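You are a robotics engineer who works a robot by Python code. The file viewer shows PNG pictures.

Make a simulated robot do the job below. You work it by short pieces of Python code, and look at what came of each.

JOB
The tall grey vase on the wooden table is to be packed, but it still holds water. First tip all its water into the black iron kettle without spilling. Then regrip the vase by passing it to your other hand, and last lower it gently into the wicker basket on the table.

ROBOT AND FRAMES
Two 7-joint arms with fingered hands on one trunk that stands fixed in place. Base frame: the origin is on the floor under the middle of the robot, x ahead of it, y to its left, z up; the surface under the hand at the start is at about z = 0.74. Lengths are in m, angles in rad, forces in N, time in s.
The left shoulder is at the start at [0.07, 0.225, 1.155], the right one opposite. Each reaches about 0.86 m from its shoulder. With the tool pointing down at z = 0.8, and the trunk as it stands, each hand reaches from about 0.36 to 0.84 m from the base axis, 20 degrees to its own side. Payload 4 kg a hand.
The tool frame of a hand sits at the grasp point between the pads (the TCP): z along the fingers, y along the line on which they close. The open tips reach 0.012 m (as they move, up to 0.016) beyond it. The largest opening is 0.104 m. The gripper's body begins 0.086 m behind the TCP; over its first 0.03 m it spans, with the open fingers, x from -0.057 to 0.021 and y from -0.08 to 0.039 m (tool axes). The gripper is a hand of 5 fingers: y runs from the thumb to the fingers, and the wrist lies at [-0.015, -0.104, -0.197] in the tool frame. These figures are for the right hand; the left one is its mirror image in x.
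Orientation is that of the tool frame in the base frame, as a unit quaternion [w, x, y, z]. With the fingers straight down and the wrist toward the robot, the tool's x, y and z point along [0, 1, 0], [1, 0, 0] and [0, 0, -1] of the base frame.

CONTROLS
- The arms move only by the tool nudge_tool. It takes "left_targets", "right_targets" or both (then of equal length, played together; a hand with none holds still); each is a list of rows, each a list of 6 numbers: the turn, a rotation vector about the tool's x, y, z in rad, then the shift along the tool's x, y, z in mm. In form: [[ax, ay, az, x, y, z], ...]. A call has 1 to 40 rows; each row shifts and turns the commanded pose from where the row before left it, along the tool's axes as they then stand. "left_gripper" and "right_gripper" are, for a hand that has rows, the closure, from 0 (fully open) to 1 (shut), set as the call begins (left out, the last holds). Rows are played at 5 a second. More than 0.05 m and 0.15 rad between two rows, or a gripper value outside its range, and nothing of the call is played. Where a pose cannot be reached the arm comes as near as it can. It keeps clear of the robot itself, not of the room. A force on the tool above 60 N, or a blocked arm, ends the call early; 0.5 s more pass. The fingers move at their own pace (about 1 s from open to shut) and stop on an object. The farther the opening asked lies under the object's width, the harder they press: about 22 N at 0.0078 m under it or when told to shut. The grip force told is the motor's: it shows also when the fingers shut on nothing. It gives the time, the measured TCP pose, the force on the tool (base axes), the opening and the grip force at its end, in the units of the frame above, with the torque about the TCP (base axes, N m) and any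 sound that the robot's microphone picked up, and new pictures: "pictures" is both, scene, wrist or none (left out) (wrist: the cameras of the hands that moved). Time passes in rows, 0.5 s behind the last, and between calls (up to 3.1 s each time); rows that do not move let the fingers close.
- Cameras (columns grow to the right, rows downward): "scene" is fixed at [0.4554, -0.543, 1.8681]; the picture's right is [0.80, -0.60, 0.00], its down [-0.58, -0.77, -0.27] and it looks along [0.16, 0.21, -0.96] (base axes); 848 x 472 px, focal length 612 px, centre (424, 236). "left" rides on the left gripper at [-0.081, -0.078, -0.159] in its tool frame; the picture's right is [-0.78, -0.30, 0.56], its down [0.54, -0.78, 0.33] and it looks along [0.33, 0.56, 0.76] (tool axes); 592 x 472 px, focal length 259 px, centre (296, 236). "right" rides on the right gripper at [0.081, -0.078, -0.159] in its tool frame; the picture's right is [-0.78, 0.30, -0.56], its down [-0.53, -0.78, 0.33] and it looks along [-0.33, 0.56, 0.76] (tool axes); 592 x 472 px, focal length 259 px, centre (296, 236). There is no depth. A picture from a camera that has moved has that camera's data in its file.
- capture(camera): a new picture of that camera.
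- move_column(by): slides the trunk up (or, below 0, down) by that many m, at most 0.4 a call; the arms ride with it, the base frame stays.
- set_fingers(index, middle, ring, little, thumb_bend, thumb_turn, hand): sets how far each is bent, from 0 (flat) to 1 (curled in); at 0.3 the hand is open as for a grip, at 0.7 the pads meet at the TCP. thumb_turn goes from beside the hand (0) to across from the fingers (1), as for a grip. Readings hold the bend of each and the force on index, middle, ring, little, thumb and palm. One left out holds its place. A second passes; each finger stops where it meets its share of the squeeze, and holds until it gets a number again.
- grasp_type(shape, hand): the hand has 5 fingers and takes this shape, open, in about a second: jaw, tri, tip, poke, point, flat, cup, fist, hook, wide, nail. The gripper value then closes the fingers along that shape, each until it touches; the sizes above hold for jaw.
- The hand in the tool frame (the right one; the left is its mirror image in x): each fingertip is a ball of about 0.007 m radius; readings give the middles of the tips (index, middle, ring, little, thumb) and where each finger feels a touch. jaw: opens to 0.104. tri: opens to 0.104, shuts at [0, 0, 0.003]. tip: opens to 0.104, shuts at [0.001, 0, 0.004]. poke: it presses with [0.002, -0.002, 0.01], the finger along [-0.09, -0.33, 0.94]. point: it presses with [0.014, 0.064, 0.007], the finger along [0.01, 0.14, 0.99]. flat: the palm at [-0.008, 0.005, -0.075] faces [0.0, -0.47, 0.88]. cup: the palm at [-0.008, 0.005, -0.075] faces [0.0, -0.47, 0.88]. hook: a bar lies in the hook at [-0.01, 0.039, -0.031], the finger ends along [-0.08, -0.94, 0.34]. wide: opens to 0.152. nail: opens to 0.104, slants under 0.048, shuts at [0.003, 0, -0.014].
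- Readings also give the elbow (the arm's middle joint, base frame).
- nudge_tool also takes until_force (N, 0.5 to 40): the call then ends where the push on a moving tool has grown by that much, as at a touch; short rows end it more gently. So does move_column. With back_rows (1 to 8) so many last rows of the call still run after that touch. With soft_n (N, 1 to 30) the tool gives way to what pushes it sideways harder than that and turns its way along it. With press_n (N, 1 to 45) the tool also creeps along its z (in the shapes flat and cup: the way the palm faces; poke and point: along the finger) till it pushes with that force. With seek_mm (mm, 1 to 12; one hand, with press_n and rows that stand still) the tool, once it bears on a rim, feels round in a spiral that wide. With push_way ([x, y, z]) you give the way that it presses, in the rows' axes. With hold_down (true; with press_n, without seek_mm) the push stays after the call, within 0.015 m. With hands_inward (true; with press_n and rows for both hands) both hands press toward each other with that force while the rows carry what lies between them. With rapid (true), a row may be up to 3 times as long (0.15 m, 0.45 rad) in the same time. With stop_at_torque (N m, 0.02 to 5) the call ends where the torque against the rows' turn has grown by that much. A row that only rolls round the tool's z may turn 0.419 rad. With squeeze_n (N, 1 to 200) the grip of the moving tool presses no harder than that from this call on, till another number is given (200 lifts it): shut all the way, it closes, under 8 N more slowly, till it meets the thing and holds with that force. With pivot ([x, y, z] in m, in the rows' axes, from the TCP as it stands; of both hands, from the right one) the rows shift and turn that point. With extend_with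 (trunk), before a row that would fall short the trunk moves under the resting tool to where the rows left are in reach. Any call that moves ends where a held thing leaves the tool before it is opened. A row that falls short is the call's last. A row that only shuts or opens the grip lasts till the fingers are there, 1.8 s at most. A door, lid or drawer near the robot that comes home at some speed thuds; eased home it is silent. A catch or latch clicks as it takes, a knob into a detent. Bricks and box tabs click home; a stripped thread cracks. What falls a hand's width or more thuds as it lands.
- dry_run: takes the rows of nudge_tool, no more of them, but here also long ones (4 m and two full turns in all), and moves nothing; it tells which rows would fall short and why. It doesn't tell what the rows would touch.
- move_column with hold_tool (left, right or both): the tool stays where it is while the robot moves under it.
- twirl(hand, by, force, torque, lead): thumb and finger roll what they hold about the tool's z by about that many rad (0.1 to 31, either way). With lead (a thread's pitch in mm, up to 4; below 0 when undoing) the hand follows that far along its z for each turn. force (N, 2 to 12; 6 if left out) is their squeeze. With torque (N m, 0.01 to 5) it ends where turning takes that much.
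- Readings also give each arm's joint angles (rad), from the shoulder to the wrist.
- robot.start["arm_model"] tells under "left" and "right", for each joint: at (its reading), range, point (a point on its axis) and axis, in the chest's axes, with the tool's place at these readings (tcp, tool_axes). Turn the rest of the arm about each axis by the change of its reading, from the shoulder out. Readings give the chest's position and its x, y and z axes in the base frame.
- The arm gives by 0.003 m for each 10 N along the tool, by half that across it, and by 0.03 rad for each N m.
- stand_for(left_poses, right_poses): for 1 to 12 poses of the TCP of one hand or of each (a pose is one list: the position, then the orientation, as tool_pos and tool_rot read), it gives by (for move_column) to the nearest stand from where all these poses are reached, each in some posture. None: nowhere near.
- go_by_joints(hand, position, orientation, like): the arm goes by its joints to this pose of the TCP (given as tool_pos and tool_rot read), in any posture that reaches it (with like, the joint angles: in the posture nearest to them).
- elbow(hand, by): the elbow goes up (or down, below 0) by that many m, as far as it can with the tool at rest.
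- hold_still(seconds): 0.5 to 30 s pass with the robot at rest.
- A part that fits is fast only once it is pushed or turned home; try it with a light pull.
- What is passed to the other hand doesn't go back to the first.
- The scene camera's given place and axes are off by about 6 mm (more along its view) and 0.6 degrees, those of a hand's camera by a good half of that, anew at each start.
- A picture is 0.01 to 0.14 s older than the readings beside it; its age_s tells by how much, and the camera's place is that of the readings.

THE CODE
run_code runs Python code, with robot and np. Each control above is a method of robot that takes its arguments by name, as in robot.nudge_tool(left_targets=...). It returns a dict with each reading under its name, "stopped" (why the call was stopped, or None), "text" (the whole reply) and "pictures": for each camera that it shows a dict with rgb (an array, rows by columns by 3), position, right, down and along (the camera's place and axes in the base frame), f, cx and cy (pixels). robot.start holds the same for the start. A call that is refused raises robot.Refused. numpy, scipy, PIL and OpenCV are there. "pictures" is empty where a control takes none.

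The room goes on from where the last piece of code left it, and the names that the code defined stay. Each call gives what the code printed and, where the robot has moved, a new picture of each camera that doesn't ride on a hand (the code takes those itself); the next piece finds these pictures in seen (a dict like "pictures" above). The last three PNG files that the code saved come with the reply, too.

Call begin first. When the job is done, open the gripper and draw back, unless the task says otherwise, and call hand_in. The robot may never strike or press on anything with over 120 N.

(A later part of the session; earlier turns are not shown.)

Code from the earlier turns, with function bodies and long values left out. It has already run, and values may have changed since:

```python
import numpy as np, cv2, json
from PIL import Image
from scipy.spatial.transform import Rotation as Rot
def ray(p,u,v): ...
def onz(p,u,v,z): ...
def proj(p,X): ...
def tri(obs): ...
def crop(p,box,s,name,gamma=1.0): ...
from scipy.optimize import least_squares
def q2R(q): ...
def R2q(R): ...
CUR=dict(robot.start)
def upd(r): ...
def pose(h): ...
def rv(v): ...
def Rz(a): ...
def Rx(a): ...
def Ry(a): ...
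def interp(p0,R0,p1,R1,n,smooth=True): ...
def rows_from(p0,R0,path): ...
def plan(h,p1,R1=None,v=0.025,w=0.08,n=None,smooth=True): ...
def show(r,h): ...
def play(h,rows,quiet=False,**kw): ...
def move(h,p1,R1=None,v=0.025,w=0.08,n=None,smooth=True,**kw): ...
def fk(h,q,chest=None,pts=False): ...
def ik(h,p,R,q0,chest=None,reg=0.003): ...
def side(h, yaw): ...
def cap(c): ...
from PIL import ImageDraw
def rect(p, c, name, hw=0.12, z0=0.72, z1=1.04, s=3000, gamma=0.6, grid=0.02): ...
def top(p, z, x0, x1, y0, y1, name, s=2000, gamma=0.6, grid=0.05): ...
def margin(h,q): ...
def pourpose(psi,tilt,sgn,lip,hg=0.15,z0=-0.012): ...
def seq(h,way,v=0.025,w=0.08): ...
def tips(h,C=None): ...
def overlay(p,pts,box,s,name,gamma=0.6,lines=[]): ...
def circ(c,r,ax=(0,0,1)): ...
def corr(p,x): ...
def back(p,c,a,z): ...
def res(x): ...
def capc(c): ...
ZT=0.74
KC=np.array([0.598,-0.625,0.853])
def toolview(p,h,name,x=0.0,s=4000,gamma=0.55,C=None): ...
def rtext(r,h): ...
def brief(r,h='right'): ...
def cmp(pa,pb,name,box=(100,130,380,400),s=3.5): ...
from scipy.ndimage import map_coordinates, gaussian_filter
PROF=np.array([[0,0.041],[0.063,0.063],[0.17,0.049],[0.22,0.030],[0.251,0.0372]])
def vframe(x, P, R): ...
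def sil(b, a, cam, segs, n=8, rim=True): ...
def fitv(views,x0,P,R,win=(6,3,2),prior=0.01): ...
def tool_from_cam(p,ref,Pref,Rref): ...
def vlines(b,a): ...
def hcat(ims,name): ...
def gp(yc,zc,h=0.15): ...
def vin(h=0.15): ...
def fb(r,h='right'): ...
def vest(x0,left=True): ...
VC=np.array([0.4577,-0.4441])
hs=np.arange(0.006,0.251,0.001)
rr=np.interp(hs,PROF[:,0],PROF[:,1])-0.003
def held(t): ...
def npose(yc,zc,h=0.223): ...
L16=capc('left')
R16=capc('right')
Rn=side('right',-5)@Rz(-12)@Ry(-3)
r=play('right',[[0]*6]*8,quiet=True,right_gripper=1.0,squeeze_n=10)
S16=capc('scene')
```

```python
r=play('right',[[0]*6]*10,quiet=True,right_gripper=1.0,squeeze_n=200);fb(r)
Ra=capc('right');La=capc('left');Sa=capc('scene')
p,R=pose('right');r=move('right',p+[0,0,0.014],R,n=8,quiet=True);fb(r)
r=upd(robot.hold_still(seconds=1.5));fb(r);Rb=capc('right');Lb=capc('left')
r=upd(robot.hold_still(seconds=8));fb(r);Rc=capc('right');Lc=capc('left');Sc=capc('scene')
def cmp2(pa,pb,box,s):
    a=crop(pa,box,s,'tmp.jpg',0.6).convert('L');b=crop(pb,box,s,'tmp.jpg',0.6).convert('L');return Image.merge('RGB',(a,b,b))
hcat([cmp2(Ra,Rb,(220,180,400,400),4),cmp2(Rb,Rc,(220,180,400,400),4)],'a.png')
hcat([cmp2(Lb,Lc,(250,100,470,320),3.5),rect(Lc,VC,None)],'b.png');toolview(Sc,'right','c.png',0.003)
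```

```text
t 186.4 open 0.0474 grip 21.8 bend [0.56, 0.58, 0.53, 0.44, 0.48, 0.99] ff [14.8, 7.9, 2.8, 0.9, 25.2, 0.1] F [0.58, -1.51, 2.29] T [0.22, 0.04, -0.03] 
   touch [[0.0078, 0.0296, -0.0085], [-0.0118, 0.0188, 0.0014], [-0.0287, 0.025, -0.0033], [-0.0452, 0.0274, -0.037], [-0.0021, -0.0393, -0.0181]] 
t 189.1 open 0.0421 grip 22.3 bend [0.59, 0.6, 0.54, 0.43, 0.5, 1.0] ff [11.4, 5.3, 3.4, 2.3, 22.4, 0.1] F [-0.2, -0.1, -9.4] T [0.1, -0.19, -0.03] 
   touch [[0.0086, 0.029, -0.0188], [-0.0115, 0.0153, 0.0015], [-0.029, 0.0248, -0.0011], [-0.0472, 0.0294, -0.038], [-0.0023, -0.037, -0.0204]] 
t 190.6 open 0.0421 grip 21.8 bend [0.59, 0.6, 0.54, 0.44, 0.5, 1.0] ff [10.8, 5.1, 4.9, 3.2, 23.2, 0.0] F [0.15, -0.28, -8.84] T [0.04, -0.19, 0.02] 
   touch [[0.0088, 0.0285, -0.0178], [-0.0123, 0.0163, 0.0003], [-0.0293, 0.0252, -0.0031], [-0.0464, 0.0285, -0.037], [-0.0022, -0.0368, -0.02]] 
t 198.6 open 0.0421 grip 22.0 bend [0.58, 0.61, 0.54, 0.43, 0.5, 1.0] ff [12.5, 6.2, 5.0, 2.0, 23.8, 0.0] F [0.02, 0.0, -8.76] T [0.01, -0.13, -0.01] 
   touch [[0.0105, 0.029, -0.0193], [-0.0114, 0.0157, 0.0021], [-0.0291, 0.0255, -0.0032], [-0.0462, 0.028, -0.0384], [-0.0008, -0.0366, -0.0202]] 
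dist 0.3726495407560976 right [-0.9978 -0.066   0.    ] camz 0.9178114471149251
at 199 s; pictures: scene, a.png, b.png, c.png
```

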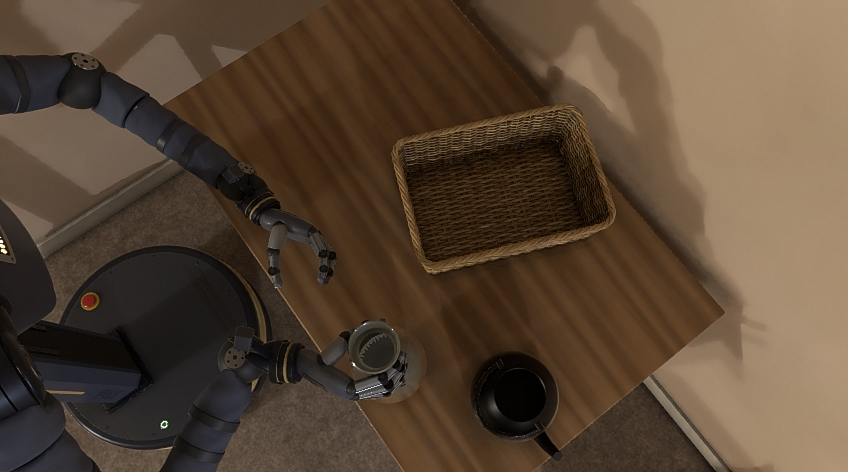

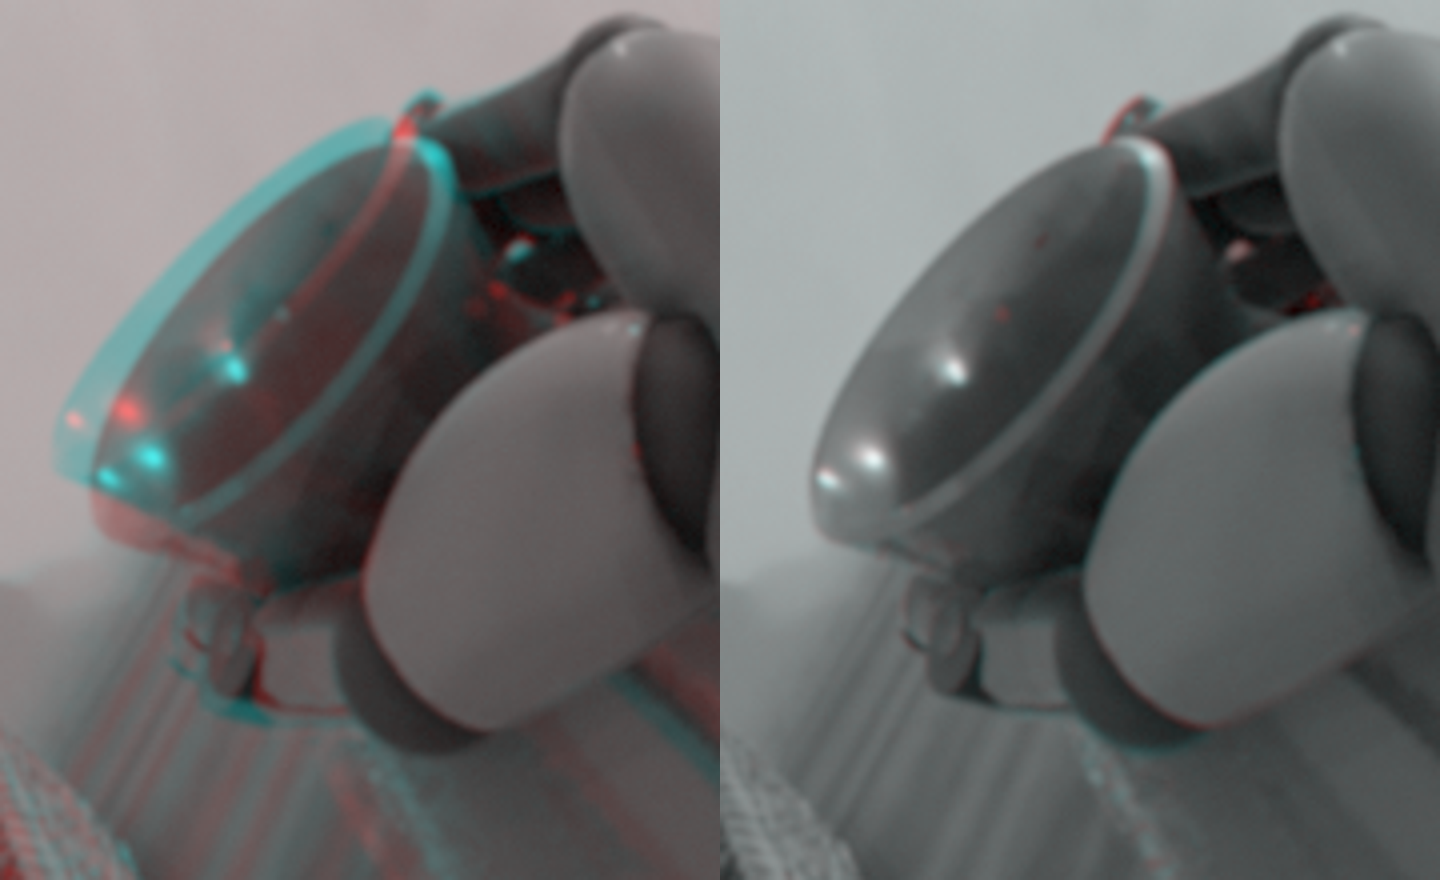

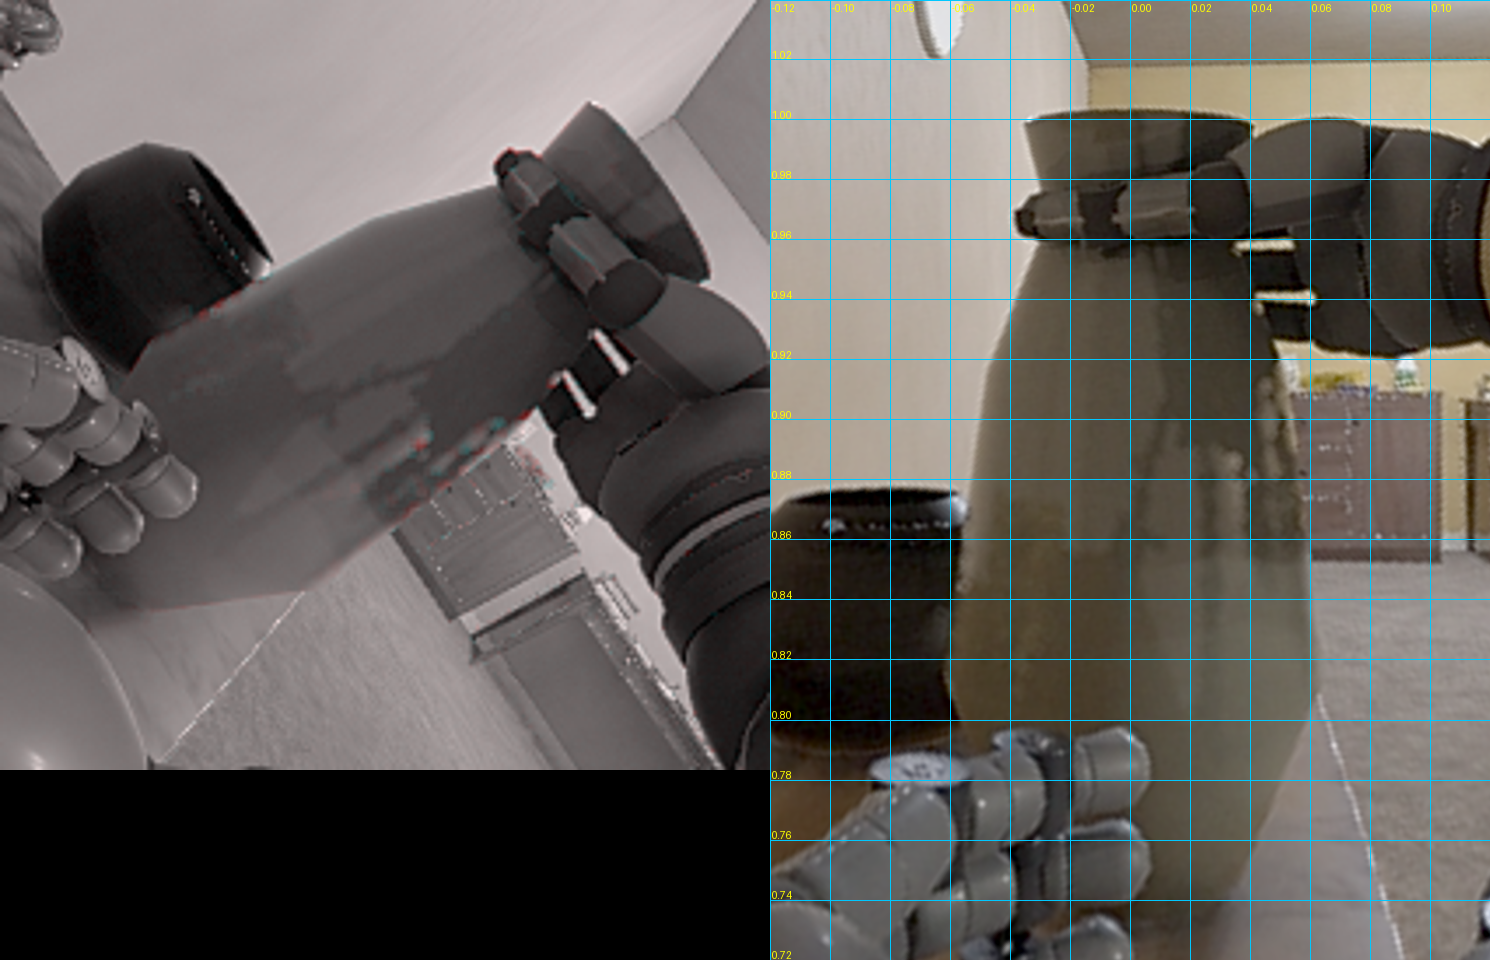

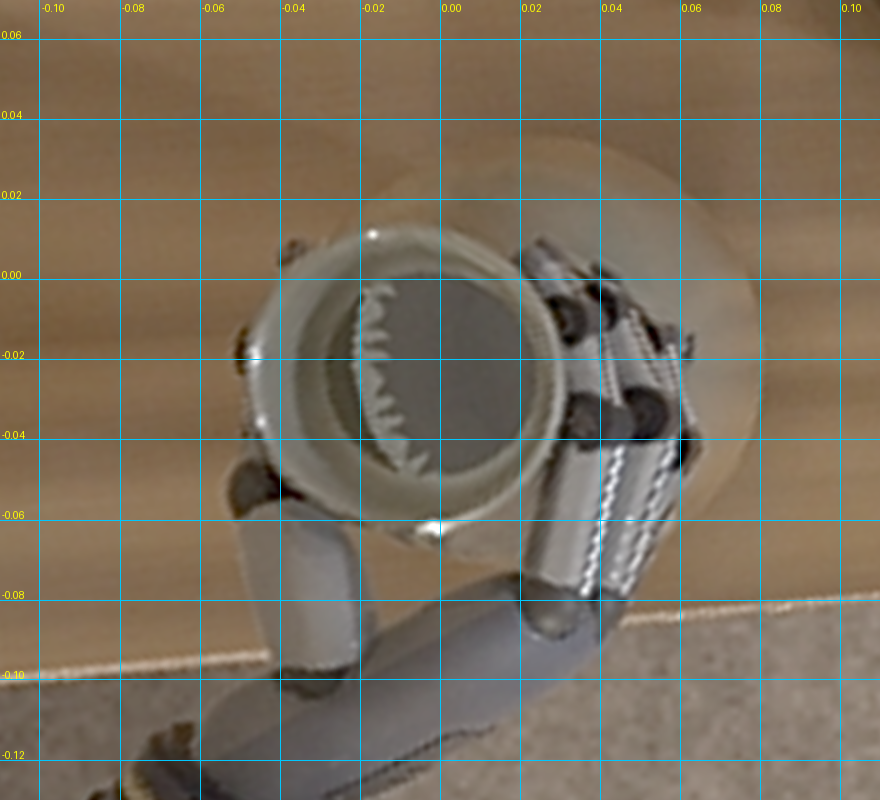

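```python
def sil(b,a,cam,segs,n=8,rim=True):
    o=cam-b;oh=o@a;e1=o-oh*a;D=np.linalg.norm(e1);e1/=D;e2=np.cross(a,e1);out=[]
    for i,s0,s1,sides in segs:
        (h0,r0),(h1,r1)=PROF[i],PROF[i+1];k=(r1-r0)/(h1-h0)
        c=np.clip((r0+k*(oh-h0))/D,-1,1);s=np.sqrt(1-c*c)
        for sg in sides:
            u=c*e1+sg*s*e2
            for t in np.linspace(s0,s1,n):
                h=h0+(h1-h0)*t;out.append((b+a*h+u*(r0+k*(h-h0)),a+k*u))
    if rim:
        h,r=PROF[-1];sg=1 if oh<h else -1
        ts=np.linspace(-1.1,1.1,12) if rim is True else np.linspace(-rim,rim,24)
        for t in ts:
            out.append((b+a*h+r*(sg*np.cos(t)*e1+np.sin(t)*e2),-sg*np.sin(t)*e1+np.cos(t)*e2))
    return np.array([q[0] for q in out]),np.array([q[1] for q in out])
def vsil_lines(b,a,p):
    L=[circ(b+a*0.251,0.0372,a)]
    for i in range(4):
        for sg in(1,-1): L.append(sil(b,a,p['position'],[(i,0,1,(sg,))],n=2,rim=False)[0])
    return L
def vview(p,b,a,size=620,hw=0.17,c=None,extra=[]):
    c=b+a*0.14 if c is None else c
    uv=proj(p,c);w=int(p['f']*hw/((c-p['position'])@p['along']));w=min(w,200)
    box=(int(uv[0]-w),int(uv[1]-w),int(uv[0]+w),int(uv[1]+w))
    return overlay(p,[],box,size/(2*w),None,lines=vsil_lines(b,a,p)+extra)
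p,R=pose('right')
a0=np.array([-0.02,0.085,1]);a0/=np.linalg.norm(a0);m0=onz(Sc,374.7,346,0.999)
ax=R.T@a0;x0=np.r_[R.T@(m0-0.101*a0-p),ax[1]/ax[0],ax[2]/ax[0]]
V=[(Rc,[],1.5),(Lc,[(1,0.45,0.95,(1,-1)),(2,0.05,0.6,(1,-1)),(3,0.6,0.95,(1,-1))],True),(Sc,[],3.1)]
xn,e=fitv(V,x0,p,R,win=(5,3,2));b,a=vframe(xn,p,R);print(x0,xn,e,b,a,b+a*0.251)
hcat([vview(Rc,b,a,500,0.06,b+a*0.24),vview(Lc,b,a,500),vview(Sc,b,a,500,0.1)],'a.png')
rows=seq('left',[((0.47,-0.16,0.98),side('left',-110)),((0.53,-0.10,1.05),side('left',-100))]);print(robot.dry_run(left_targets=rows)['text'])
```

```text
[-0.0732 -0.0141 -0.0157  0.1307 -0.0839] [-0.0746 -0.0108 -0.0164  0.0997 -0.0836] 0.23720336176283088 [ 0.4591 -0.4673  0.7488] [-0.0171  0.1149  0.9932] [ 0.4548 -0.4384  0.9981]
every row is in reach
left fingertips at the last pose, as now bent (base frame): [[0.564, -0.109, 1.057], [0.564, -0.109, 1.04], [0.565, -0.105, 1.024], [0.57, -0.093, 1.008], [0.49, -0.095, 1.051]]
at 199 s; pictures: scene, a.png
```

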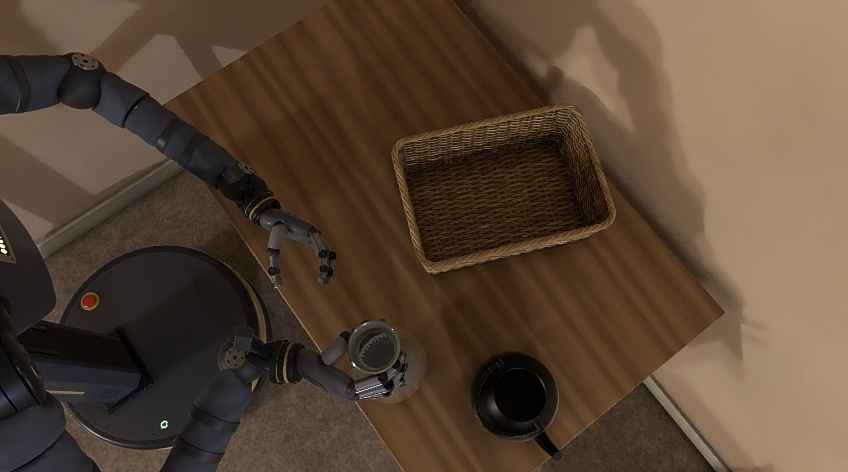

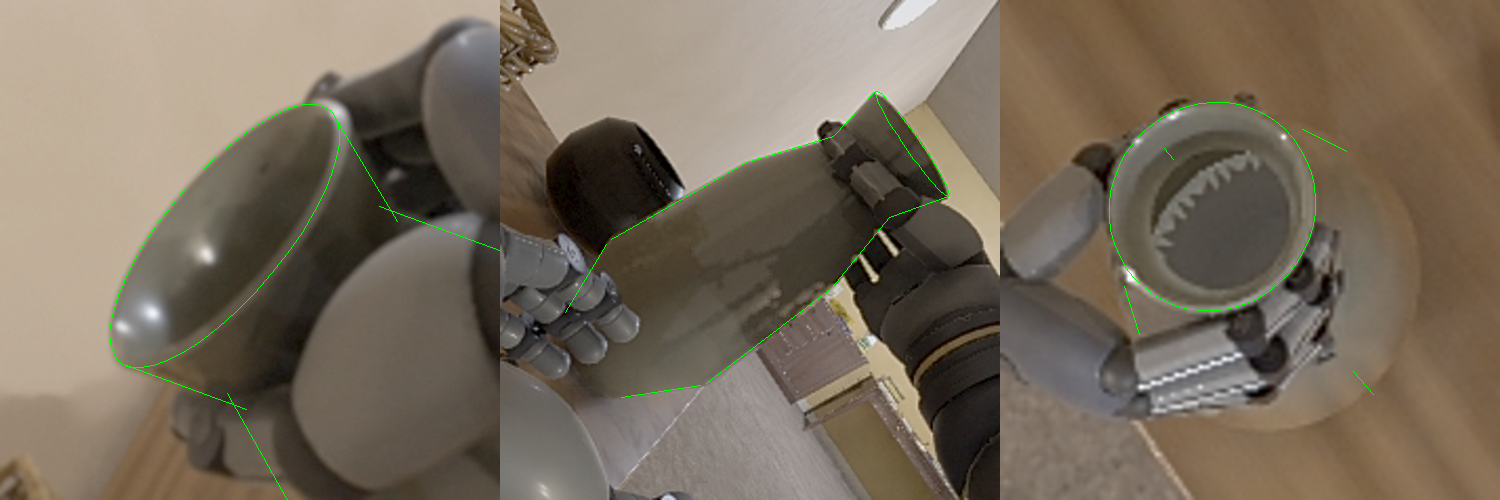

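```python
# water level from where its edge meets the inner wall
o=Sc['position'];Q=p+R@np.array([0.003,-0.0175,-0.02]);d=(Q-o)/np.linalg.norm(Q-o)
for s_ in np.arange(0.93,1.15,0.001):
    X=o+d*s_;h=(X-b)@a;rad=np.linalg.norm(X-b-h*a)
    if h<0.12 and rad>np.interp(h,PROF[:,0],PROF[:,1])-0.003:
        lev=(X[2]-b[2])/a[2];print('edge h',h,'level',lev,'ml',(np.pi*rr[hs<lev]**2).sum()*1e3);break
r=play('left',rows,left_gripper=0.6)
def vaxes(x):
    a=np.array([1,x[3],x[4]]);a/=np.linalg.norm(a);z=np.array([0,0,1.])-a[2]*a;z/=np.linalg.norm(z)
    return np.stack([a,np.cross(z,a),z],1),x[:3]-0.15*a
def tpose(x,psi,tilt,lip,spin=0):
    # tool pose that puts the lowest point of the rim at lip, the top tipped toward heading psi+90
    A,bt=vaxes(x);W=side('right',psi)@Rz(-tilt)
    mouth=np.array(lip)+W[:,1]*0.0372
    R=W@Rx(spin)@A.T
    return mouth-R@(bt+0.251*A[:,0]),R
def vstate(x,p,R):
    b,a=vframe(x,p,R);t=np.degrees(np.arccos(a[2]));dn=np.array([0,0,-1.])+a[2]*a;dn/=np.linalg.norm(dn)
    return t,np.degrees(np.arctan2(a[1],a[0]))-90,b+a*0.251+dn*0.0372,min((b+a*h+dn*r)[2] for h,r in PROF)
HAND=[((0.081,-0.078,-0.165),0.03),((0.04,-0.085,-0.18),0.015),((-0.015,-0.104,-0.197),0.045),((-0.015,-0.071,-0.153),0.04),((-0.015,-0.04,-0.115),0.04),((0,-0.033,-0.085),0.018),((0,-0.043,-0.053),0.012),((0,-0.046,-0.019),0.011),((0,-0.036,0.003),0.009)]
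KP=np.array([[0,0.74],[0.055,0.74],[0.07,0.755],[0.074,0.795],[0.066,0.83],[0.08,0.84],[0.08,0.85],[0.043,0.854],[0,0.854]])
def kdist(X):
    X=np.atleast_2d(X);q=np.c_[np.linalg.norm(X[:,:2]-KC[:2],axis=1),X[:,2]];best=np.full(len(q),9.)
    for u,v in zip(KP[:-1],KP[1:]):
        t=np.clip((q-u)@(v-u)/((v-u)@(v-u)),0,1);best=np.minimum(best,np.linalg.norm(q-u-t[:,None]*(v-u),axis=1))
    inside=(q[:,1]<0.85)&(q[:,0]<0.066);best[inside]*=-1
    sp=np.min([np.linalg.norm(X-c,axis=1)-0.01 for c in[(0.588,-0.736,0.835),(0.59,-0.715,0.81)]],0)
    return np.minimum(best,sp)
def clear(x,p,R):
    b,a=vframe(x,p,R);V=np.concatenate([circ(b+a*h,np.interp(h,PROF[:,0],PROF[:,1]),a) for h in np.r_[np.linspace(0,0.251,26),0.063]])
    H=np.array([p+R@np.array(c) for c,_ in HAND]);rad=np.array([q for _,q in HAND])
    tab=np.hypot(np.maximum(H[:,2]-0.74,0),np.maximum(0.372-H[:,0],0))-rad
    return dict(vk=kdist(V).min().round(3),vt=(V[:,2].min()-0.74).round(3),hk=(kdist(H)-rad).min().round(3),ht=tab.min().round(3))
def liph(t): # height of the lip over the vase's lowest point
    t=np.radians(t);z=PROF[:,0]*np.cos(t)-PROF[:,1]*np.sin(t);return z[-1]-z.min()
q=np.array(CUR['right_joint angles'])
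for t in [7,20,35,50,62]:
    pp,RR=tpose(xn,-5,t,(0.46,-0.39+0.04*t/62,0.752+liph(t)));q,e1,e2=ik('right',pp,RR,q);print(t,pp,clear(xn,pp,RR),q.round(2),round(e1,4))
```

```text
edge h 0.052959379221552846 level 0.04642696331647299 ml 287.69164882638324
t 203.2 stopped None | tool_pos=[0.5302, -0.1001, 1.0506] tool_rot=[0.454, 0.544, 0.454, -0.541] contact_force=[0.4, 0.5, 0.1] wrist_torque=[0.03, 0.01, 0.03] opening=0.0598 grip_force=0.0 finger forces=[0.0, 0.0, 0.1, 0.0, 0.1, 0.0] joint angles=[1.068, 0.59, -1.312, 1.829, 0.37, -0.096, 2.356] elbow=[0.3206, 0.392, 1.0183]
7 [ 0.4787 -0.4308  0.9794] {'vk': np.float64(0.089), 'vt': np.float64(0.012), 'hk': np.float64(0.204), 'ht': np.float64(0.186)} [-0.31  0.83 -0.11  2.27  2.27  1.28 -0.34] 0.0
20 [ 0.4784 -0.4263  0.9773] {'vk': np.float64(0.068), 'vt': np.float64(0.012), 'hk': np.float64(0.201), 'ht': np.float64(0.166)} [-0.32  0.86 -0.18  2.21  2.08  1.28 -0.37] 0.0
35 [ 0.4783 -0.4181  0.9606] {'vk': np.float64(0.053), 'vt': np.float64(0.012), 'hk': np.float64(0.191), 'ht': np.float64(0.131)} [-0.31  0.88 -0.27  2.1   1.85  1.28 -0.4 ] 0.0
50 [ 0.4784 -0.4065  0.9297] {'vk': np.float64(0.044), 'vt': np.float64(0.012), 'hk': np.float64(0.182), 'ht': np.float64(0.091)} [-0.28  0.87 -0.38  1.95  1.61  1.29 -0.42] 0.0
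62 [ 0.4788 -0.395   0.8961] {'vk': np.float64(0.042), 'vt': np.float64(0.012), 'hk': np.float64(0.181), 'ht': np.float64(0.061)} [-0.24  0.85 -0.47  1.8   1.43  1.31 -0.44] 0.0
at 203 s; pictures: scene
```

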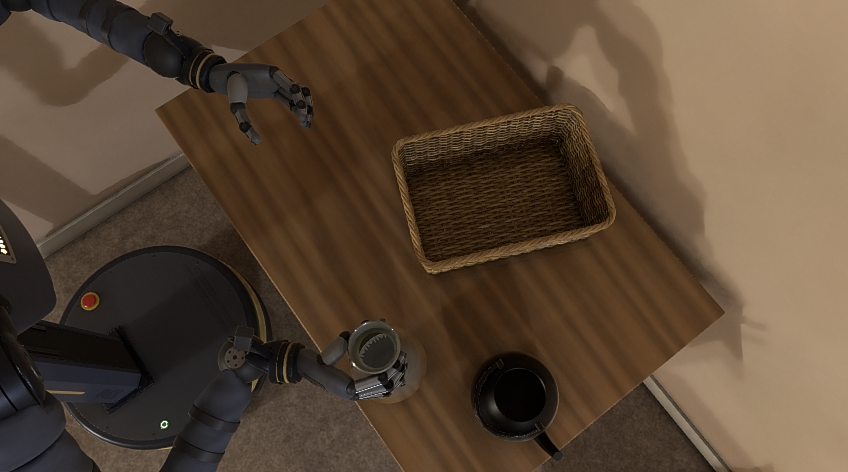

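```python
def tpath(x,psi,t0,t1,lipf,n):
    return [tpose(x,psi,t,lipf(t)) for t in t0+(t1-t0)*(0.5-0.5*np.cos(np.pi*np.arange(1,n+1)/n))]
lipT=lambda t:(0.455,-0.39+0.03*t/62,0.762+liph(t))
r=move('right',*tpose(xn,-5,7,lipT(7)),v=0.008,w=0.03,quiet=True);fb(r)
def look(x,name='a.png',sS=None,sL=None,fit=True):
    p,R=pose('right');S_,L_,R_=capc('scene'),capc('left'),capc('right')
    sS=[(0,0.1,0.9,(1,-1)),(1,0.1,0.8,(1,-1))] if sS is None else sS
    sL=[(1,0.1,0.9,(1,-1))] if sL is None else sL
    e=0
    if fit: x,e=fitv([(R_,[],1.5),(L_,sL,True),(S_,sS,False)],x,p,R,win=(6,4,2))
    b,a=vframe(x,p,R);print('x',x,'res',round(e,2),'tilt,psi,lip,low',vstate(x,p,R))
    hcat([vview(R_,b,a,500,0.06,b+a*0.24),vview(L_,b,a,500),vview(S_,b,a,500)],name)
    return x,(S_,L_,R_)
r=play('right',rows_from(*pose('right'),tpath(xn,-5,7,30,lipT,14))+[[0]*6]*4,quiet=True);fb(r)
x1,_=look(xn,'a.png')
```

```text
t 204.4 open 0.042 grip 22.1 bend [0.58, 0.61, 0.55, 0.44, 0.5, 1.0] ff [12.6, 5.6, 4.6, 2.1, 24.2, 0.0] F [-0.9, 0.2, -9.5] T [0.05, -0.17, 0.0] 
   touch [[0.0096, 0.0292, -0.0195], [-0.0122, 0.0161, 0.0006], [-0.0291, 0.024, -0.0033], [-0.0462, 0.0278, -0.0381], [0.0003, -0.0371, -0.0198]] 
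t 208.3 open 0.042 grip 22.2 bend [0.58, 0.61, 0.55, 0.44, 0.5, 0.99] ff [13.9, 5.5, 4.4, 1.1, 28.0, 0.1] F [0.06, -0.1, -8.76] T [0.49, -0.28, -0.03] 
   touch [[0.0098, 0.0303, -0.019], [-0.0138, 0.0149, 0.0011], [-0.0284, 0.0227, -0.0023], [-0.0449, 0.028, -0.0348], [-0.0012, -0.0373, -0.0196]] 
x [-0.0738 -0.015  -0.019   0.1688 -0.0793] res 0.25 tilt,psi,lip,low (np.float64(26.320132602456386), np.float64(-6.378937399557316), array([ 0.4532, -0.3777,  0.9864]), np.float64(0.7597176070003856))
at 208 s; pictures: scene, a.png
```

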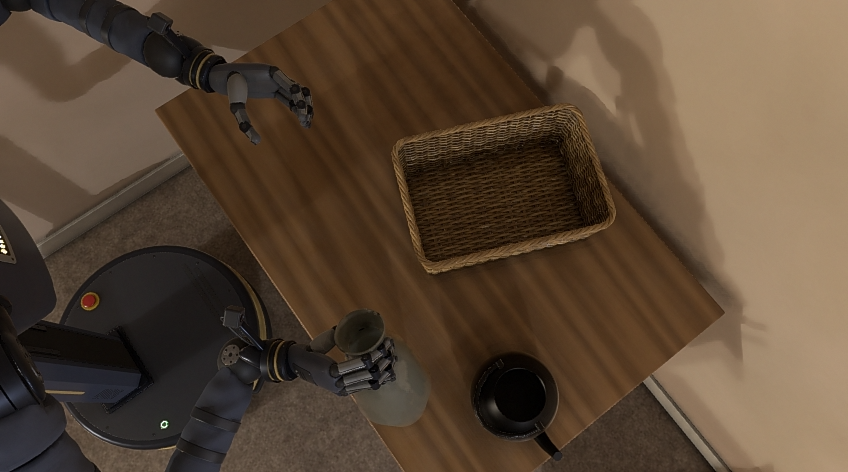

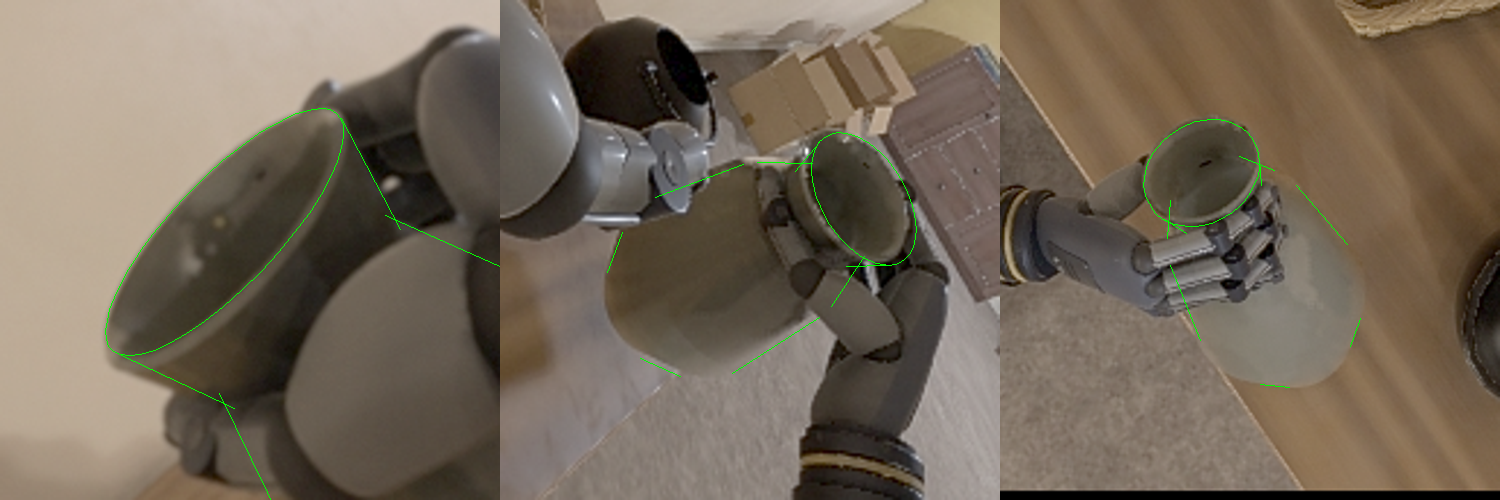

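```python
OCC=HAND[2:]+[((0.0,0.03,-0.075),0.022),((-0.035,0.03,-0.07),0.025),((-0.015,0,-0.09),0.035),((0,0.045,-0.035),0.02),((-0.035,0.045,-0.035),0.022),((0,0.03,-0.003),0.018),((-0.033,0.035,-0.005),0.022)]
OCCL=[((0,-0.033,-0.085),0.02),((0,-0.043,-0.053),0.014),((0,-0.046,-0.034),0.013),((0,-0.046,-0.018),0.012),((0,-0.038,0.003),0.011),((0.01,0.04,-0.04),0.03),((0.015,0.04,-0.005),0.028),((0.015,0.01,-0.09),0.04)]
def occl():
    o=[]
    for h,M in(('right',OCC),('left',OCCL)):
        P,R=pose(h);o+=[(P+R@np.array(c),r_) for c,r_ in M]
    return o
def cands(b,a,cam,oc):
    o=cam-b;oh=o@a;e1=o-oh*a;D=np.linalg.norm(e1);e1/=D;e2=np.cross(a,e1);C=[]
    for h,r_ in PROF[[0,1,4]]:
        for t in np.arange(0,2*np.pi,0.17): C.append((h,r_,t,None))
    for i in (0,1):
        (h0,r0),(h1,r1)=PROF[i],PROF[i+1];k=(r1-r0)/(h1-h0);c=(r0+k*(oh-h0))/D
        if abs(c)<0.97:
            for sg in(1,-1):
                for h in np.linspace(h0+0.006,h1-0.006,9): C.append((h,r0+k*(h-h0),sg*np.arccos(c),k))
    keep=[]
    for h,r_,t,k in C:
        X=b+a*h+r_*(np.cos(t)*e1+np.sin(t)*e2);d=X-cam;L=np.linalg.norm(d);d/=L
        s_=np.linspace(-0.25,0.25,251);Y=X+s_[:,None]*d-b;hh=Y@a;rad=np.linalg.norm(Y-hh[:,None]*a,axis=1)
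        ins=(hh>0)&(hh<0.251)&(rad<np.interp(hh,PROF[:,0],PROF[:,1])-0.0004)
        if ins.any() and not(h>0.25 and oh>0.27): continue
        if any(0<(c-cam)@d<L and np.linalg.norm(np.cross(c-cam,d))<q for c,q in oc) and not (h>0.25 and oh>0.27 and D<0.2): continue
        keep.append((h,r_,t,np.nan if k is None else k))
    return np.array(keep)
def cpts(K,b,a,cam):
    o=cam-b;e1=o-(o@a)*a;e1/=np.linalg.norm(e1);e2=np.cross(a,e1)
    u=np.cos(K[:,2:3])*e1+np.sin(K[:,2:3])*e2
    return b+K[:,0:1]*a+K[:,1:2]*u,np.where(np.isnan(K[:,3:4]),np.cross(a,u),a+np.nan_to_num(K[:,3:4])*u)
def fit2(pics,x0,P,R,win=(5,3,2),oc=None,rimonly=()):
    x=np.array(x0,float);oc=occl() if oc is None else oc
    Gs=[gaussian_filter(np.sqrt(p['rgb'].astype(float)),(0.7,0.7,0)) for p in pics]
    for w in win:
        T=[]
        for i,(p,G) in enumerate(zip(pics,Gs)):
            b,a=vframe(x,P,R);K=cands(b,a,p['position'],oc)
            if i in rimonly and len(K): K=K[(K[:,0]>0.25)&(np.cos(K[:,2])<0.1)]
            if len(K)==0: continue
            X,D=cpts(K,b,a,p['position']);uv=proj(p,X);t=proj(p,X+1e-3*D)-uv;t/=np.linalg.norm(t,axis=1)[:,None];nn=np.c_[-t[:,1],t[:,0]]
            s=np.arange(-w,w+.01,0.1);Q=uv[:,None]+s[None,:,None]*nn[:,None]
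            I=np.stack([map_coordinates(G[...,c],[Q[...,1]-.5,Q[...,0]-.5],order=3,mode='nearest') for c in range(3)],-1)
            g=np.linalg.norm(np.gradient(I,axis=1),axis=2);j=g.argmax(1)
            inb=(uv[:,0]>3)&(uv[:,1]>3)&(uv[:,0]<G.shape[1]-3)&(uv[:,1]<G.shape[0]-3)
            T.append((p,K,uv+s[j][:,None]*nn,nn,(j>0)&(j<len(s)-1)&inb))
        def f(y):
            o=[((proj(p,cpts(K,*vframe(y,P,R),p['position'])[0])-E)*nn).sum(1)*ok for p,K,E,nn,ok in T]
            return np.r_[np.concatenate(o),(y-x0)/np.array([0.01]*3+[0.1]*2)*0.3]
        x=least_squares(f,x,loss='soft_l1',f_scale=0.4,x_scale=[1e-3]*3+[1e-2]*2).x
    return x,np.median(np.abs(f(x)[:-5]))
def vview(p,b,a,size=500,hw=0.17,c=None,extra=[],gamma=0.6):
    c=b+a*0.14 if c is None else c
    uv=proj(p,c);w=int(p['f']*hw/((c-p['position'])@p['along']));w=min(w,200)
    box=np.array((int(uv[0]-w),int(uv[1]-w),int(uv[0]+w),int(uv[1]+w)));s=size/(2*w)
    im=overlay(p,[],tuple(box),s,None,gamma,lines=extra);dr=ImageDraw.Draw(im)
    K=cands(b,a,p['position'],occl())
    if len(K):
        for u,v in (proj(p,cpts(K,b,a,p['position'])[0])-box[:2])*s: dr.ellipse([u-1,v-1,u+1,v+1],fill=(0,255,0))
    return im
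def look(x,name='a.png',pics=None):
    p,R=pose('right');S_,L_,R_=pics or (capc('scene'),capc('left'),capc('right'))
    x,e=fit2([S_,L_,R_],x,p,R,rimonly=(2,))
    b,a=vframe(x,p,R);t,psi,lip,low=vstate(x,p,R);print('x',x,'res',round(e,2),'tilt %.1f psi %.1f low %.3f'%(t,psi,low),'lip',lip)
    hcat([vview(R_,b,a,500,0.06,b+a*0.24),vview(L_,b,a),vview(S_,b,a)],name)
    return x,(S_,L_,R_)
x1,pics=look((xn+x1)/2,'a.png',_)
r=play('right',rows_from(*pose('right'),tpath(x1,-5,vstate(x1,*pose('right'))[0],52,lipT,14))+[[0]*6]*4,quiet=True);fb(r)
x2,pics=look(x1,'b.png')
```

```text
x [-0.0736 -0.0157 -0.0186  0.1547 -0.0831] res 0.4 tilt 27.1 psi -5.9 low 0.760 lip [ 0.4531 -0.3759  0.985 ]
t 212.1 open 0.042 grip 22.3 bend [0.58, 0.61, 0.56, 0.46, 0.5, 0.99] ff [15.5, 4.6, 3.2, 0.0, 29.4, 0.0] F [-0.21, 0.29, -8.93] T [0.83, -0.32, 0.01] 
   touch [[0.0094, 0.0299, -0.0182], [-0.0127, 0.0154, 0.0006], [-0.0268, 0.0218, -0.0028], None, [-0.0013, -0.0371, -0.0195]] 
x [-0.0741 -0.0162 -0.0188  0.1909 -0.0747] res 0.34 tilt 49.6 psi -5.4 low 0.757 lip [ 0.4556 -0.3655  0.9224]
at 212 s; pictures: scene, a.png, b.png
```

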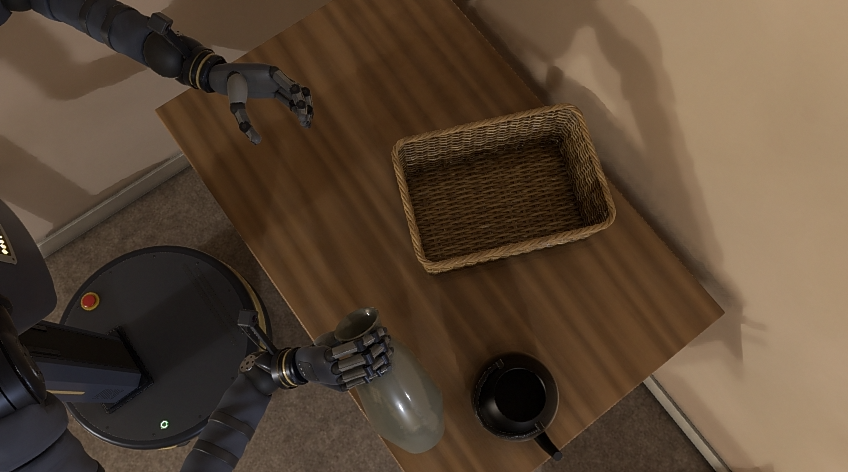

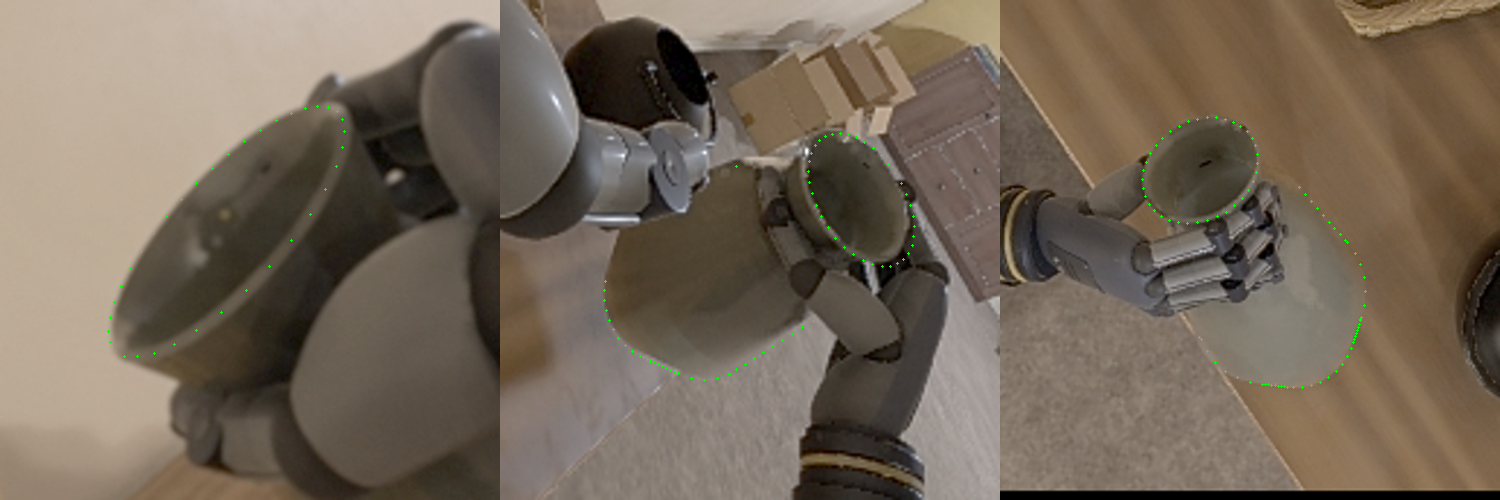

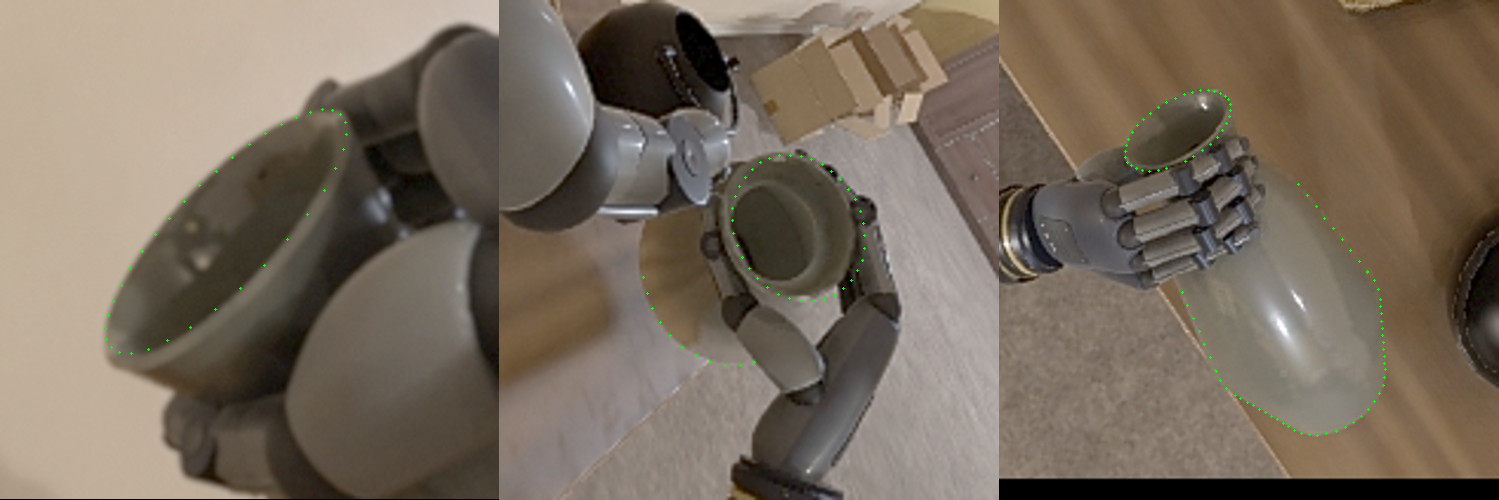

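```python
S_,L_,R_=pics;p,R=pose('right');b,a=vframe(x2,p,R);m=b+a*0.251
boxes=[]
ims=[]
for P_,w in((R_,60),(L_,30),(S_,40)):
    uv=proj(P_,m).round().astype(int);box=(uv[0]-w,uv[1]-w,uv[0]+w,uv[1]+w);boxes.append(box)
    ims.append(overlay(P_,[],box,600/(2*w),None,0.5,lines=[circ(m,0.0372,a)]))
hcat(ims,'a.png');print(boxes,p,R)
```

```text
[(np.int64(226), np.int64(197), np.int64(346), np.int64(317)), (np.int64(329), np.int64(327), np.int64(389), np.int64(387)), (np.int64(317), np.int64(284), np.int64(397), np.int64(364))] [ 0.4754 -0.4133  0.9349] [[ 0.1536 -0.0314  0.9876]
 [ 0.8571 -0.4932 -0.149 ]
 [ 0.4917  0.8694 -0.0488]]
at 212 s; pictures: a.png
```

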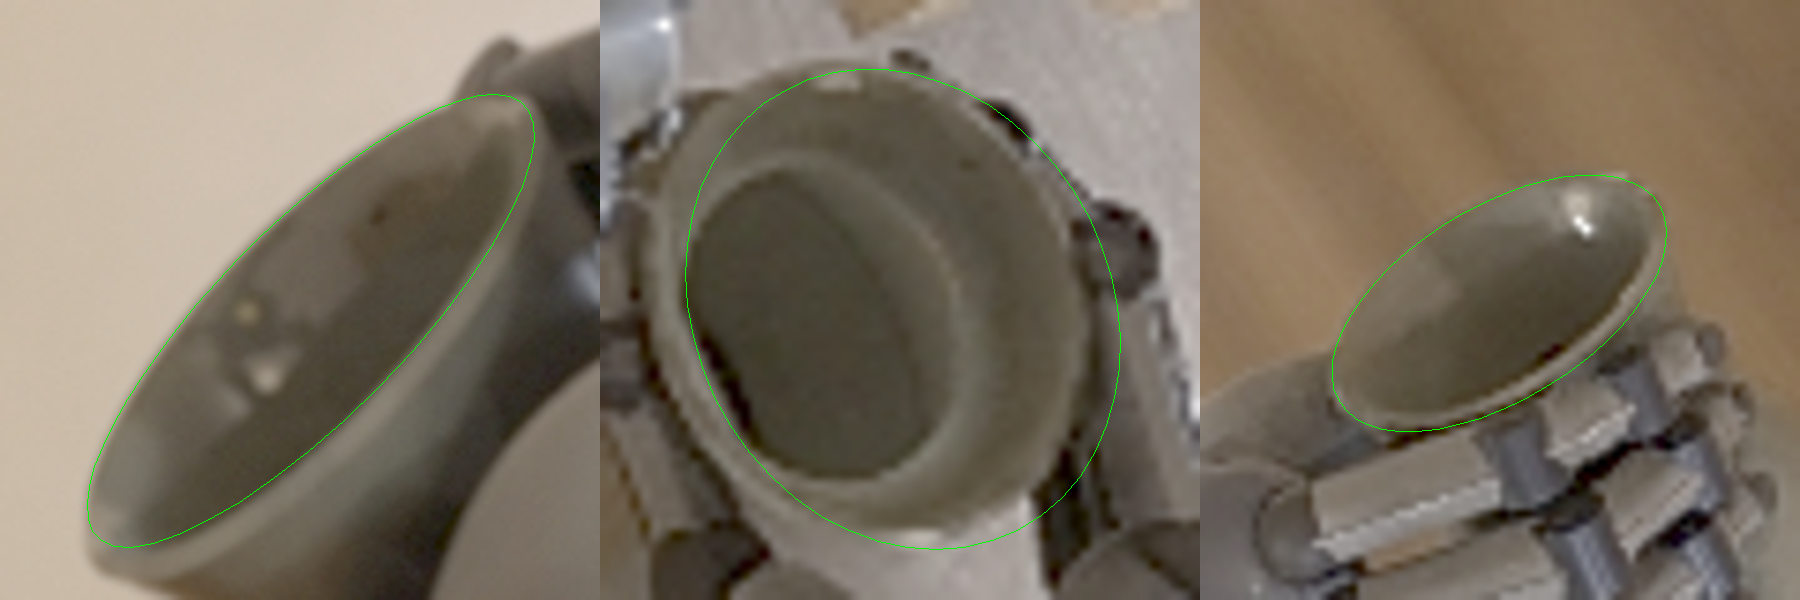

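```python
PR=np.array([(85,530),(100,568),(160,582),(250,550),(350,465),(450,345),(520,235),(543,150),(525,100),(480,92),(400,128),(300,205),(200,320),(120,440)])/5+boxes[0][:2]
PL=(np.array([(645,260),(665,155),(730,85),(830,58),(930,75),(1020,150),(1075,250),(1085,340),(1050,455),(980,515),(900,530),(800,500),(710,425),(660,340)])-[600,0])/10+boxes[1][:2]
PS=(np.array([(1333,375),(1370,285),(1450,215),(1530,183),(1610,173),(1660,205),(1665,255),(1620,335),(1540,395),(1450,427),(1380,428)])-[1200,0])/7.5+boxes[2][:2]
def rimres(y,use):
    a=np.array([1,y[3],y[4]]);a=R@a/np.linalg.norm(a);c=p+R@y[:3];o=[]
    t=np.linspace(0,2*np.pi,1500)[:,None];u=np.cross(a,[0.3,0.5,0.81]);u/=np.linalg.norm(u);C=c+0.0372*(np.cos(t)*u+np.sin(t)*np.cross(a,u))
    for P_,Q in use:
        uv=proj(P_,C);D=np.linalg.norm(Q[:,None]-uv[None],axis=2);j=D.argmin(1);tt=np.gradient(uv,axis=0)[j];tt/=np.linalg.norm(tt,axis=1)[:,None]
        dd=Q-uv[j];o.append(dd[:,0]*tt[:,1]-dd[:,1]*tt[:,0])
    return np.concatenate(o)
y0=np.r_[R.T@(m-p),x2[3:]];print(y0)
for nm,use in [('R',[(R_,PR)]),('LS',[(L_,PL),(S_,PS)]),('RS',[(R_,PR),(S_,PS)]),('all',[(R_,PR),(L_,PL),(S_,PS)])]:
    s=least_squares(rimres,y0,args=(use,),x_scale=[1e-3]*3+[1e-2]*2,diff_step=1e-3);print(nm,s.x,np.std(s.fun),p+R@s.x[:3])
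print(fk('right',CUR['right_joint angles'])[0],p,np.degrees(Rot.from_matrix(R.T@fk('right',CUR['right_joint angles'])[1]).as_rotvec()))
```

```text
[ 0.0248  0.0027 -0.0262  0.1909 -0.0747]
R [ 0.0258 -0.0021 -0.0315  0.1442 -0.0626] 0.5817467421238511 [ 0.4483 -0.3855  0.9473]
LS [ 0.0236 -0.0013 -0.023   0.2106 -0.0761] 0.9579215830257783 [ 0.4563 -0.389   0.9465]
RS [ 0.0241 -0.     -0.0276  0.1456 -0.0796] 0.8943494783961051 [ 0.4518 -0.3886  0.9481]
all [ 0.0234  0.0005 -0.0252  0.141  -0.0883] 1.592829499987282 [ 0.4541 -0.3898  0.9481]
[ 0.4744 -0.4136  0.9361] [ 0.4754 -0.4133  0.9349] [-0.1449  0.0646 -0.191 ]
at 212 s; pictures: none, as the robot has not moved
```

```python
def x_from_rim(c,ty,tz):
    a=np.array([1,ty,tz]);a/=np.linalg.norm(a);return np.r_[np.array(c)-0.101*a,ty,tz]
xp=x_from_rim((0.024,-0.0005,-0.027),0.185,-0.08)
def lipP(t,psi,back=0.012,zl=0.890):
    d=np.array([np.cos(np.radians(psi+90)),np.sin(np.radians(psi+90))])
    z=zl+np.interp(t,[40,50,60,70,80,90],[0.16,0.115,0.075,0.04,0.012,0.0])
    return np.r_[KC[:2]-back*d,z]
for psi in [-30,-40,-50]:
  for spin in [0,-12,12]:
    q=np.array(CUR['right_joint angles']);o=[]
    for t in [50,60,70,80,90,100,110,120,130]:
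        pp,RR=tpose(xp,psi,t,lipP(t,psi),spin);q,e1,e2=ik('right',pp,RR,q);c=clear(xp,pp,RR);o.append([c['vk'],c['vt'],c['hk'],c['ht'],e1,margin('right',q),RR[2,2]])
    o=np.array(o);print(psi,spin,'vk,vt,hk,ht',o[:,:4].min(0),'err',o[:,4].max().round(4),'margin',o[:,5].min().round(2),'z_z',o[4,6].round(2),q.round(2))
```

```text
-30 0 vk,vt,hk,ht [0.028 0.096 0.012 0.048] err 0.0001 margin 0.85 z_z -0.0 [ 0.38  1.1  -0.68  1.    1.06  0.91 -0.75]
-30 -12 vk,vt,hk,ht [ 0.028  0.096 -0.008  0.013] err 0.0001 margin 0.4 z_z 0.21 [ 0.57  0.99 -0.84  0.64  0.84  1.22 -0.52]
-30 12 vk,vt,hk,ht [0.028 0.096 0.022 0.071] err 0.0 margin 0.79 z_z -0.21 [ 0.26  1.17 -0.56  1.22  1.39  0.67 -1.06]
-40 0 vk,vt,hk,ht [0.028 0.096 0.012 0.048] err 0.0 margin 0.88 z_z -0.0 [ 0.31  1.09 -0.6   1.12  1.31  0.85 -1.09]
-40 -12 vk,vt,hk,ht [ 0.028  0.096 -0.008  0.013] err 0.0001 margin 0.58 z_z 0.21 [ 0.44  1.02 -0.72  0.86  1.02  1.08 -0.81]
-40 12 vk,vt,hk,ht [0.028 0.096 0.022 0.071] err 0.0 margin 0.71 z_z -0.21 [ 0.27  1.13 -0.55  1.3   1.73  0.72 -1.46]
-50 0 vk,vt,hk,ht [0.028 0.096 0.012 0.048] err 0.0 margin 0.77 z_z -0.0 [ 0.29  1.04 -0.54  1.2   1.53  0.85 -1.42]
-50 -12 vk,vt,hk,ht [ 0.028  0.096 -0.008  0.013] err 0.0001 margin 0.62 z_z 0.21 [ 0.37  1.   -0.63  0.99  1.2   1.01 -1.1 ]
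-50 12 vk,vt,hk,ht [0.028 0.096 0.022 0.071] err 0.0 margin 0.73 z_z -0.21 [ 0.3   1.07 -0.55  1.34  1.96  0.82 -1.77]
at 212 s; pictures: none, as the robot has not moved
```

```python
PSI=-40;SPIN=4
p,R=pose('right');t0,psi0,lip0,_=vstate(xp,p,R)
w1=(p+[0,0,0.13],R);w2=tpose(xp,PSI,50,np.r_[lipP(50,PSI,0.018)[:2],1.055],SPIN)
rows=seq('right',[w1,w2],v=0.02,w=0.06);print(len(rows))
print([clear(xp,*q_) for q_ in interp(*w1,*w2,4)])
t=robot.dry_run(right_targets=rows)['text'];print(t)
if t.startswith('every'):
    r=play('right',rows+[[0]*6]*3);fb(r)
    rowsL=plan('left',(0.56,-0.27,1.07),side('left',-112));t=robot.dry_run(left_targets=rowsL)['text'];print(t)
    x3,pics=look(xp,'a.png')
```

```text
35
[{'vk': np.float64(0.068), 'vt': np.float64(0.145), 'hk': np.float64(0.219), 'ht': np.float64(0.204)}, {'vk': np.float64(0.067), 'vt': np.float64(0.147), 'hk': np.float64(0.175), 'ht': np.float64(0.2)}, {'vk': np.float64(0.079), 'vt': np.float64(0.15), 'hk': np.float64(0.15), 'ht': np.float64(0.205)}, {'vk': np.float64(0.092), 'vt': np.float64(0.151), 'hk': np.float64(0.13), 'ht': np.float64(0.207)}]
every row is in reach
right fingertips at the last pose, as now bent (base frame): [[0.576, -0.698, 1.094], [0.567, -0.707, 1.082], [0.553, -0.717, 1.081], [0.532, -0.725, 1.087], [0.588, -0.675, 1.042]]
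t 220.6 stopped None | tool_pos=[0.5759, -0.689, 1.0722] tool_rot=[0.518, 0.729, 0.129, 0.427] contact_force=[0.0, 0.2, -8.5] wrist_torque=[0.53, -0.73, 0.02] opening=0.0423 grip_force=21.8 finger forces=[17.8, 3.8, 3.5, 0.1, 30.0, 0.1] joint angles=[0.262, 1.025, -0.182, 1.454, 2.101, 1.075, -0.782] elbow=[0.1371, -0.5078, 0.9907]
t 220.6 open 0.0423 grip 21.8 bend [0.58, 0.62, 0.56, 0.46, 0.5, 1.0] ff [17.8, 3.8, 3.5, 0.1, 30.0, 0.1] F [-0.11, 0.07, -8.73] T [0.53, -0.73, 0.02] 
   touch [[0.0098, 0.0308, -0.0195], [-0.0131, 0.0137, 0.0012], [-0.0293, 0.0217, -0.0036], None, [-0.0017, -0.0373, -0.0207]] 
every row is in reach
left fingertips at the last pose, as now bent (base frame): [[0.592, -0.285, 1.077], [0.592, -0.285, 1.06], [0.594, -0.282, 1.044], [0.6, -0.271, 1.028], [0.522, -0.256, 1.071]]
x [-0.074  -0.017  -0.0174  0.1554 -0.1029] res 0.23 tilt 51.4 psi -37.5 low 0.897 lip [ 0.5847 -0.6362  1.0568]
at 221 s; pictures: scene, a.png
```

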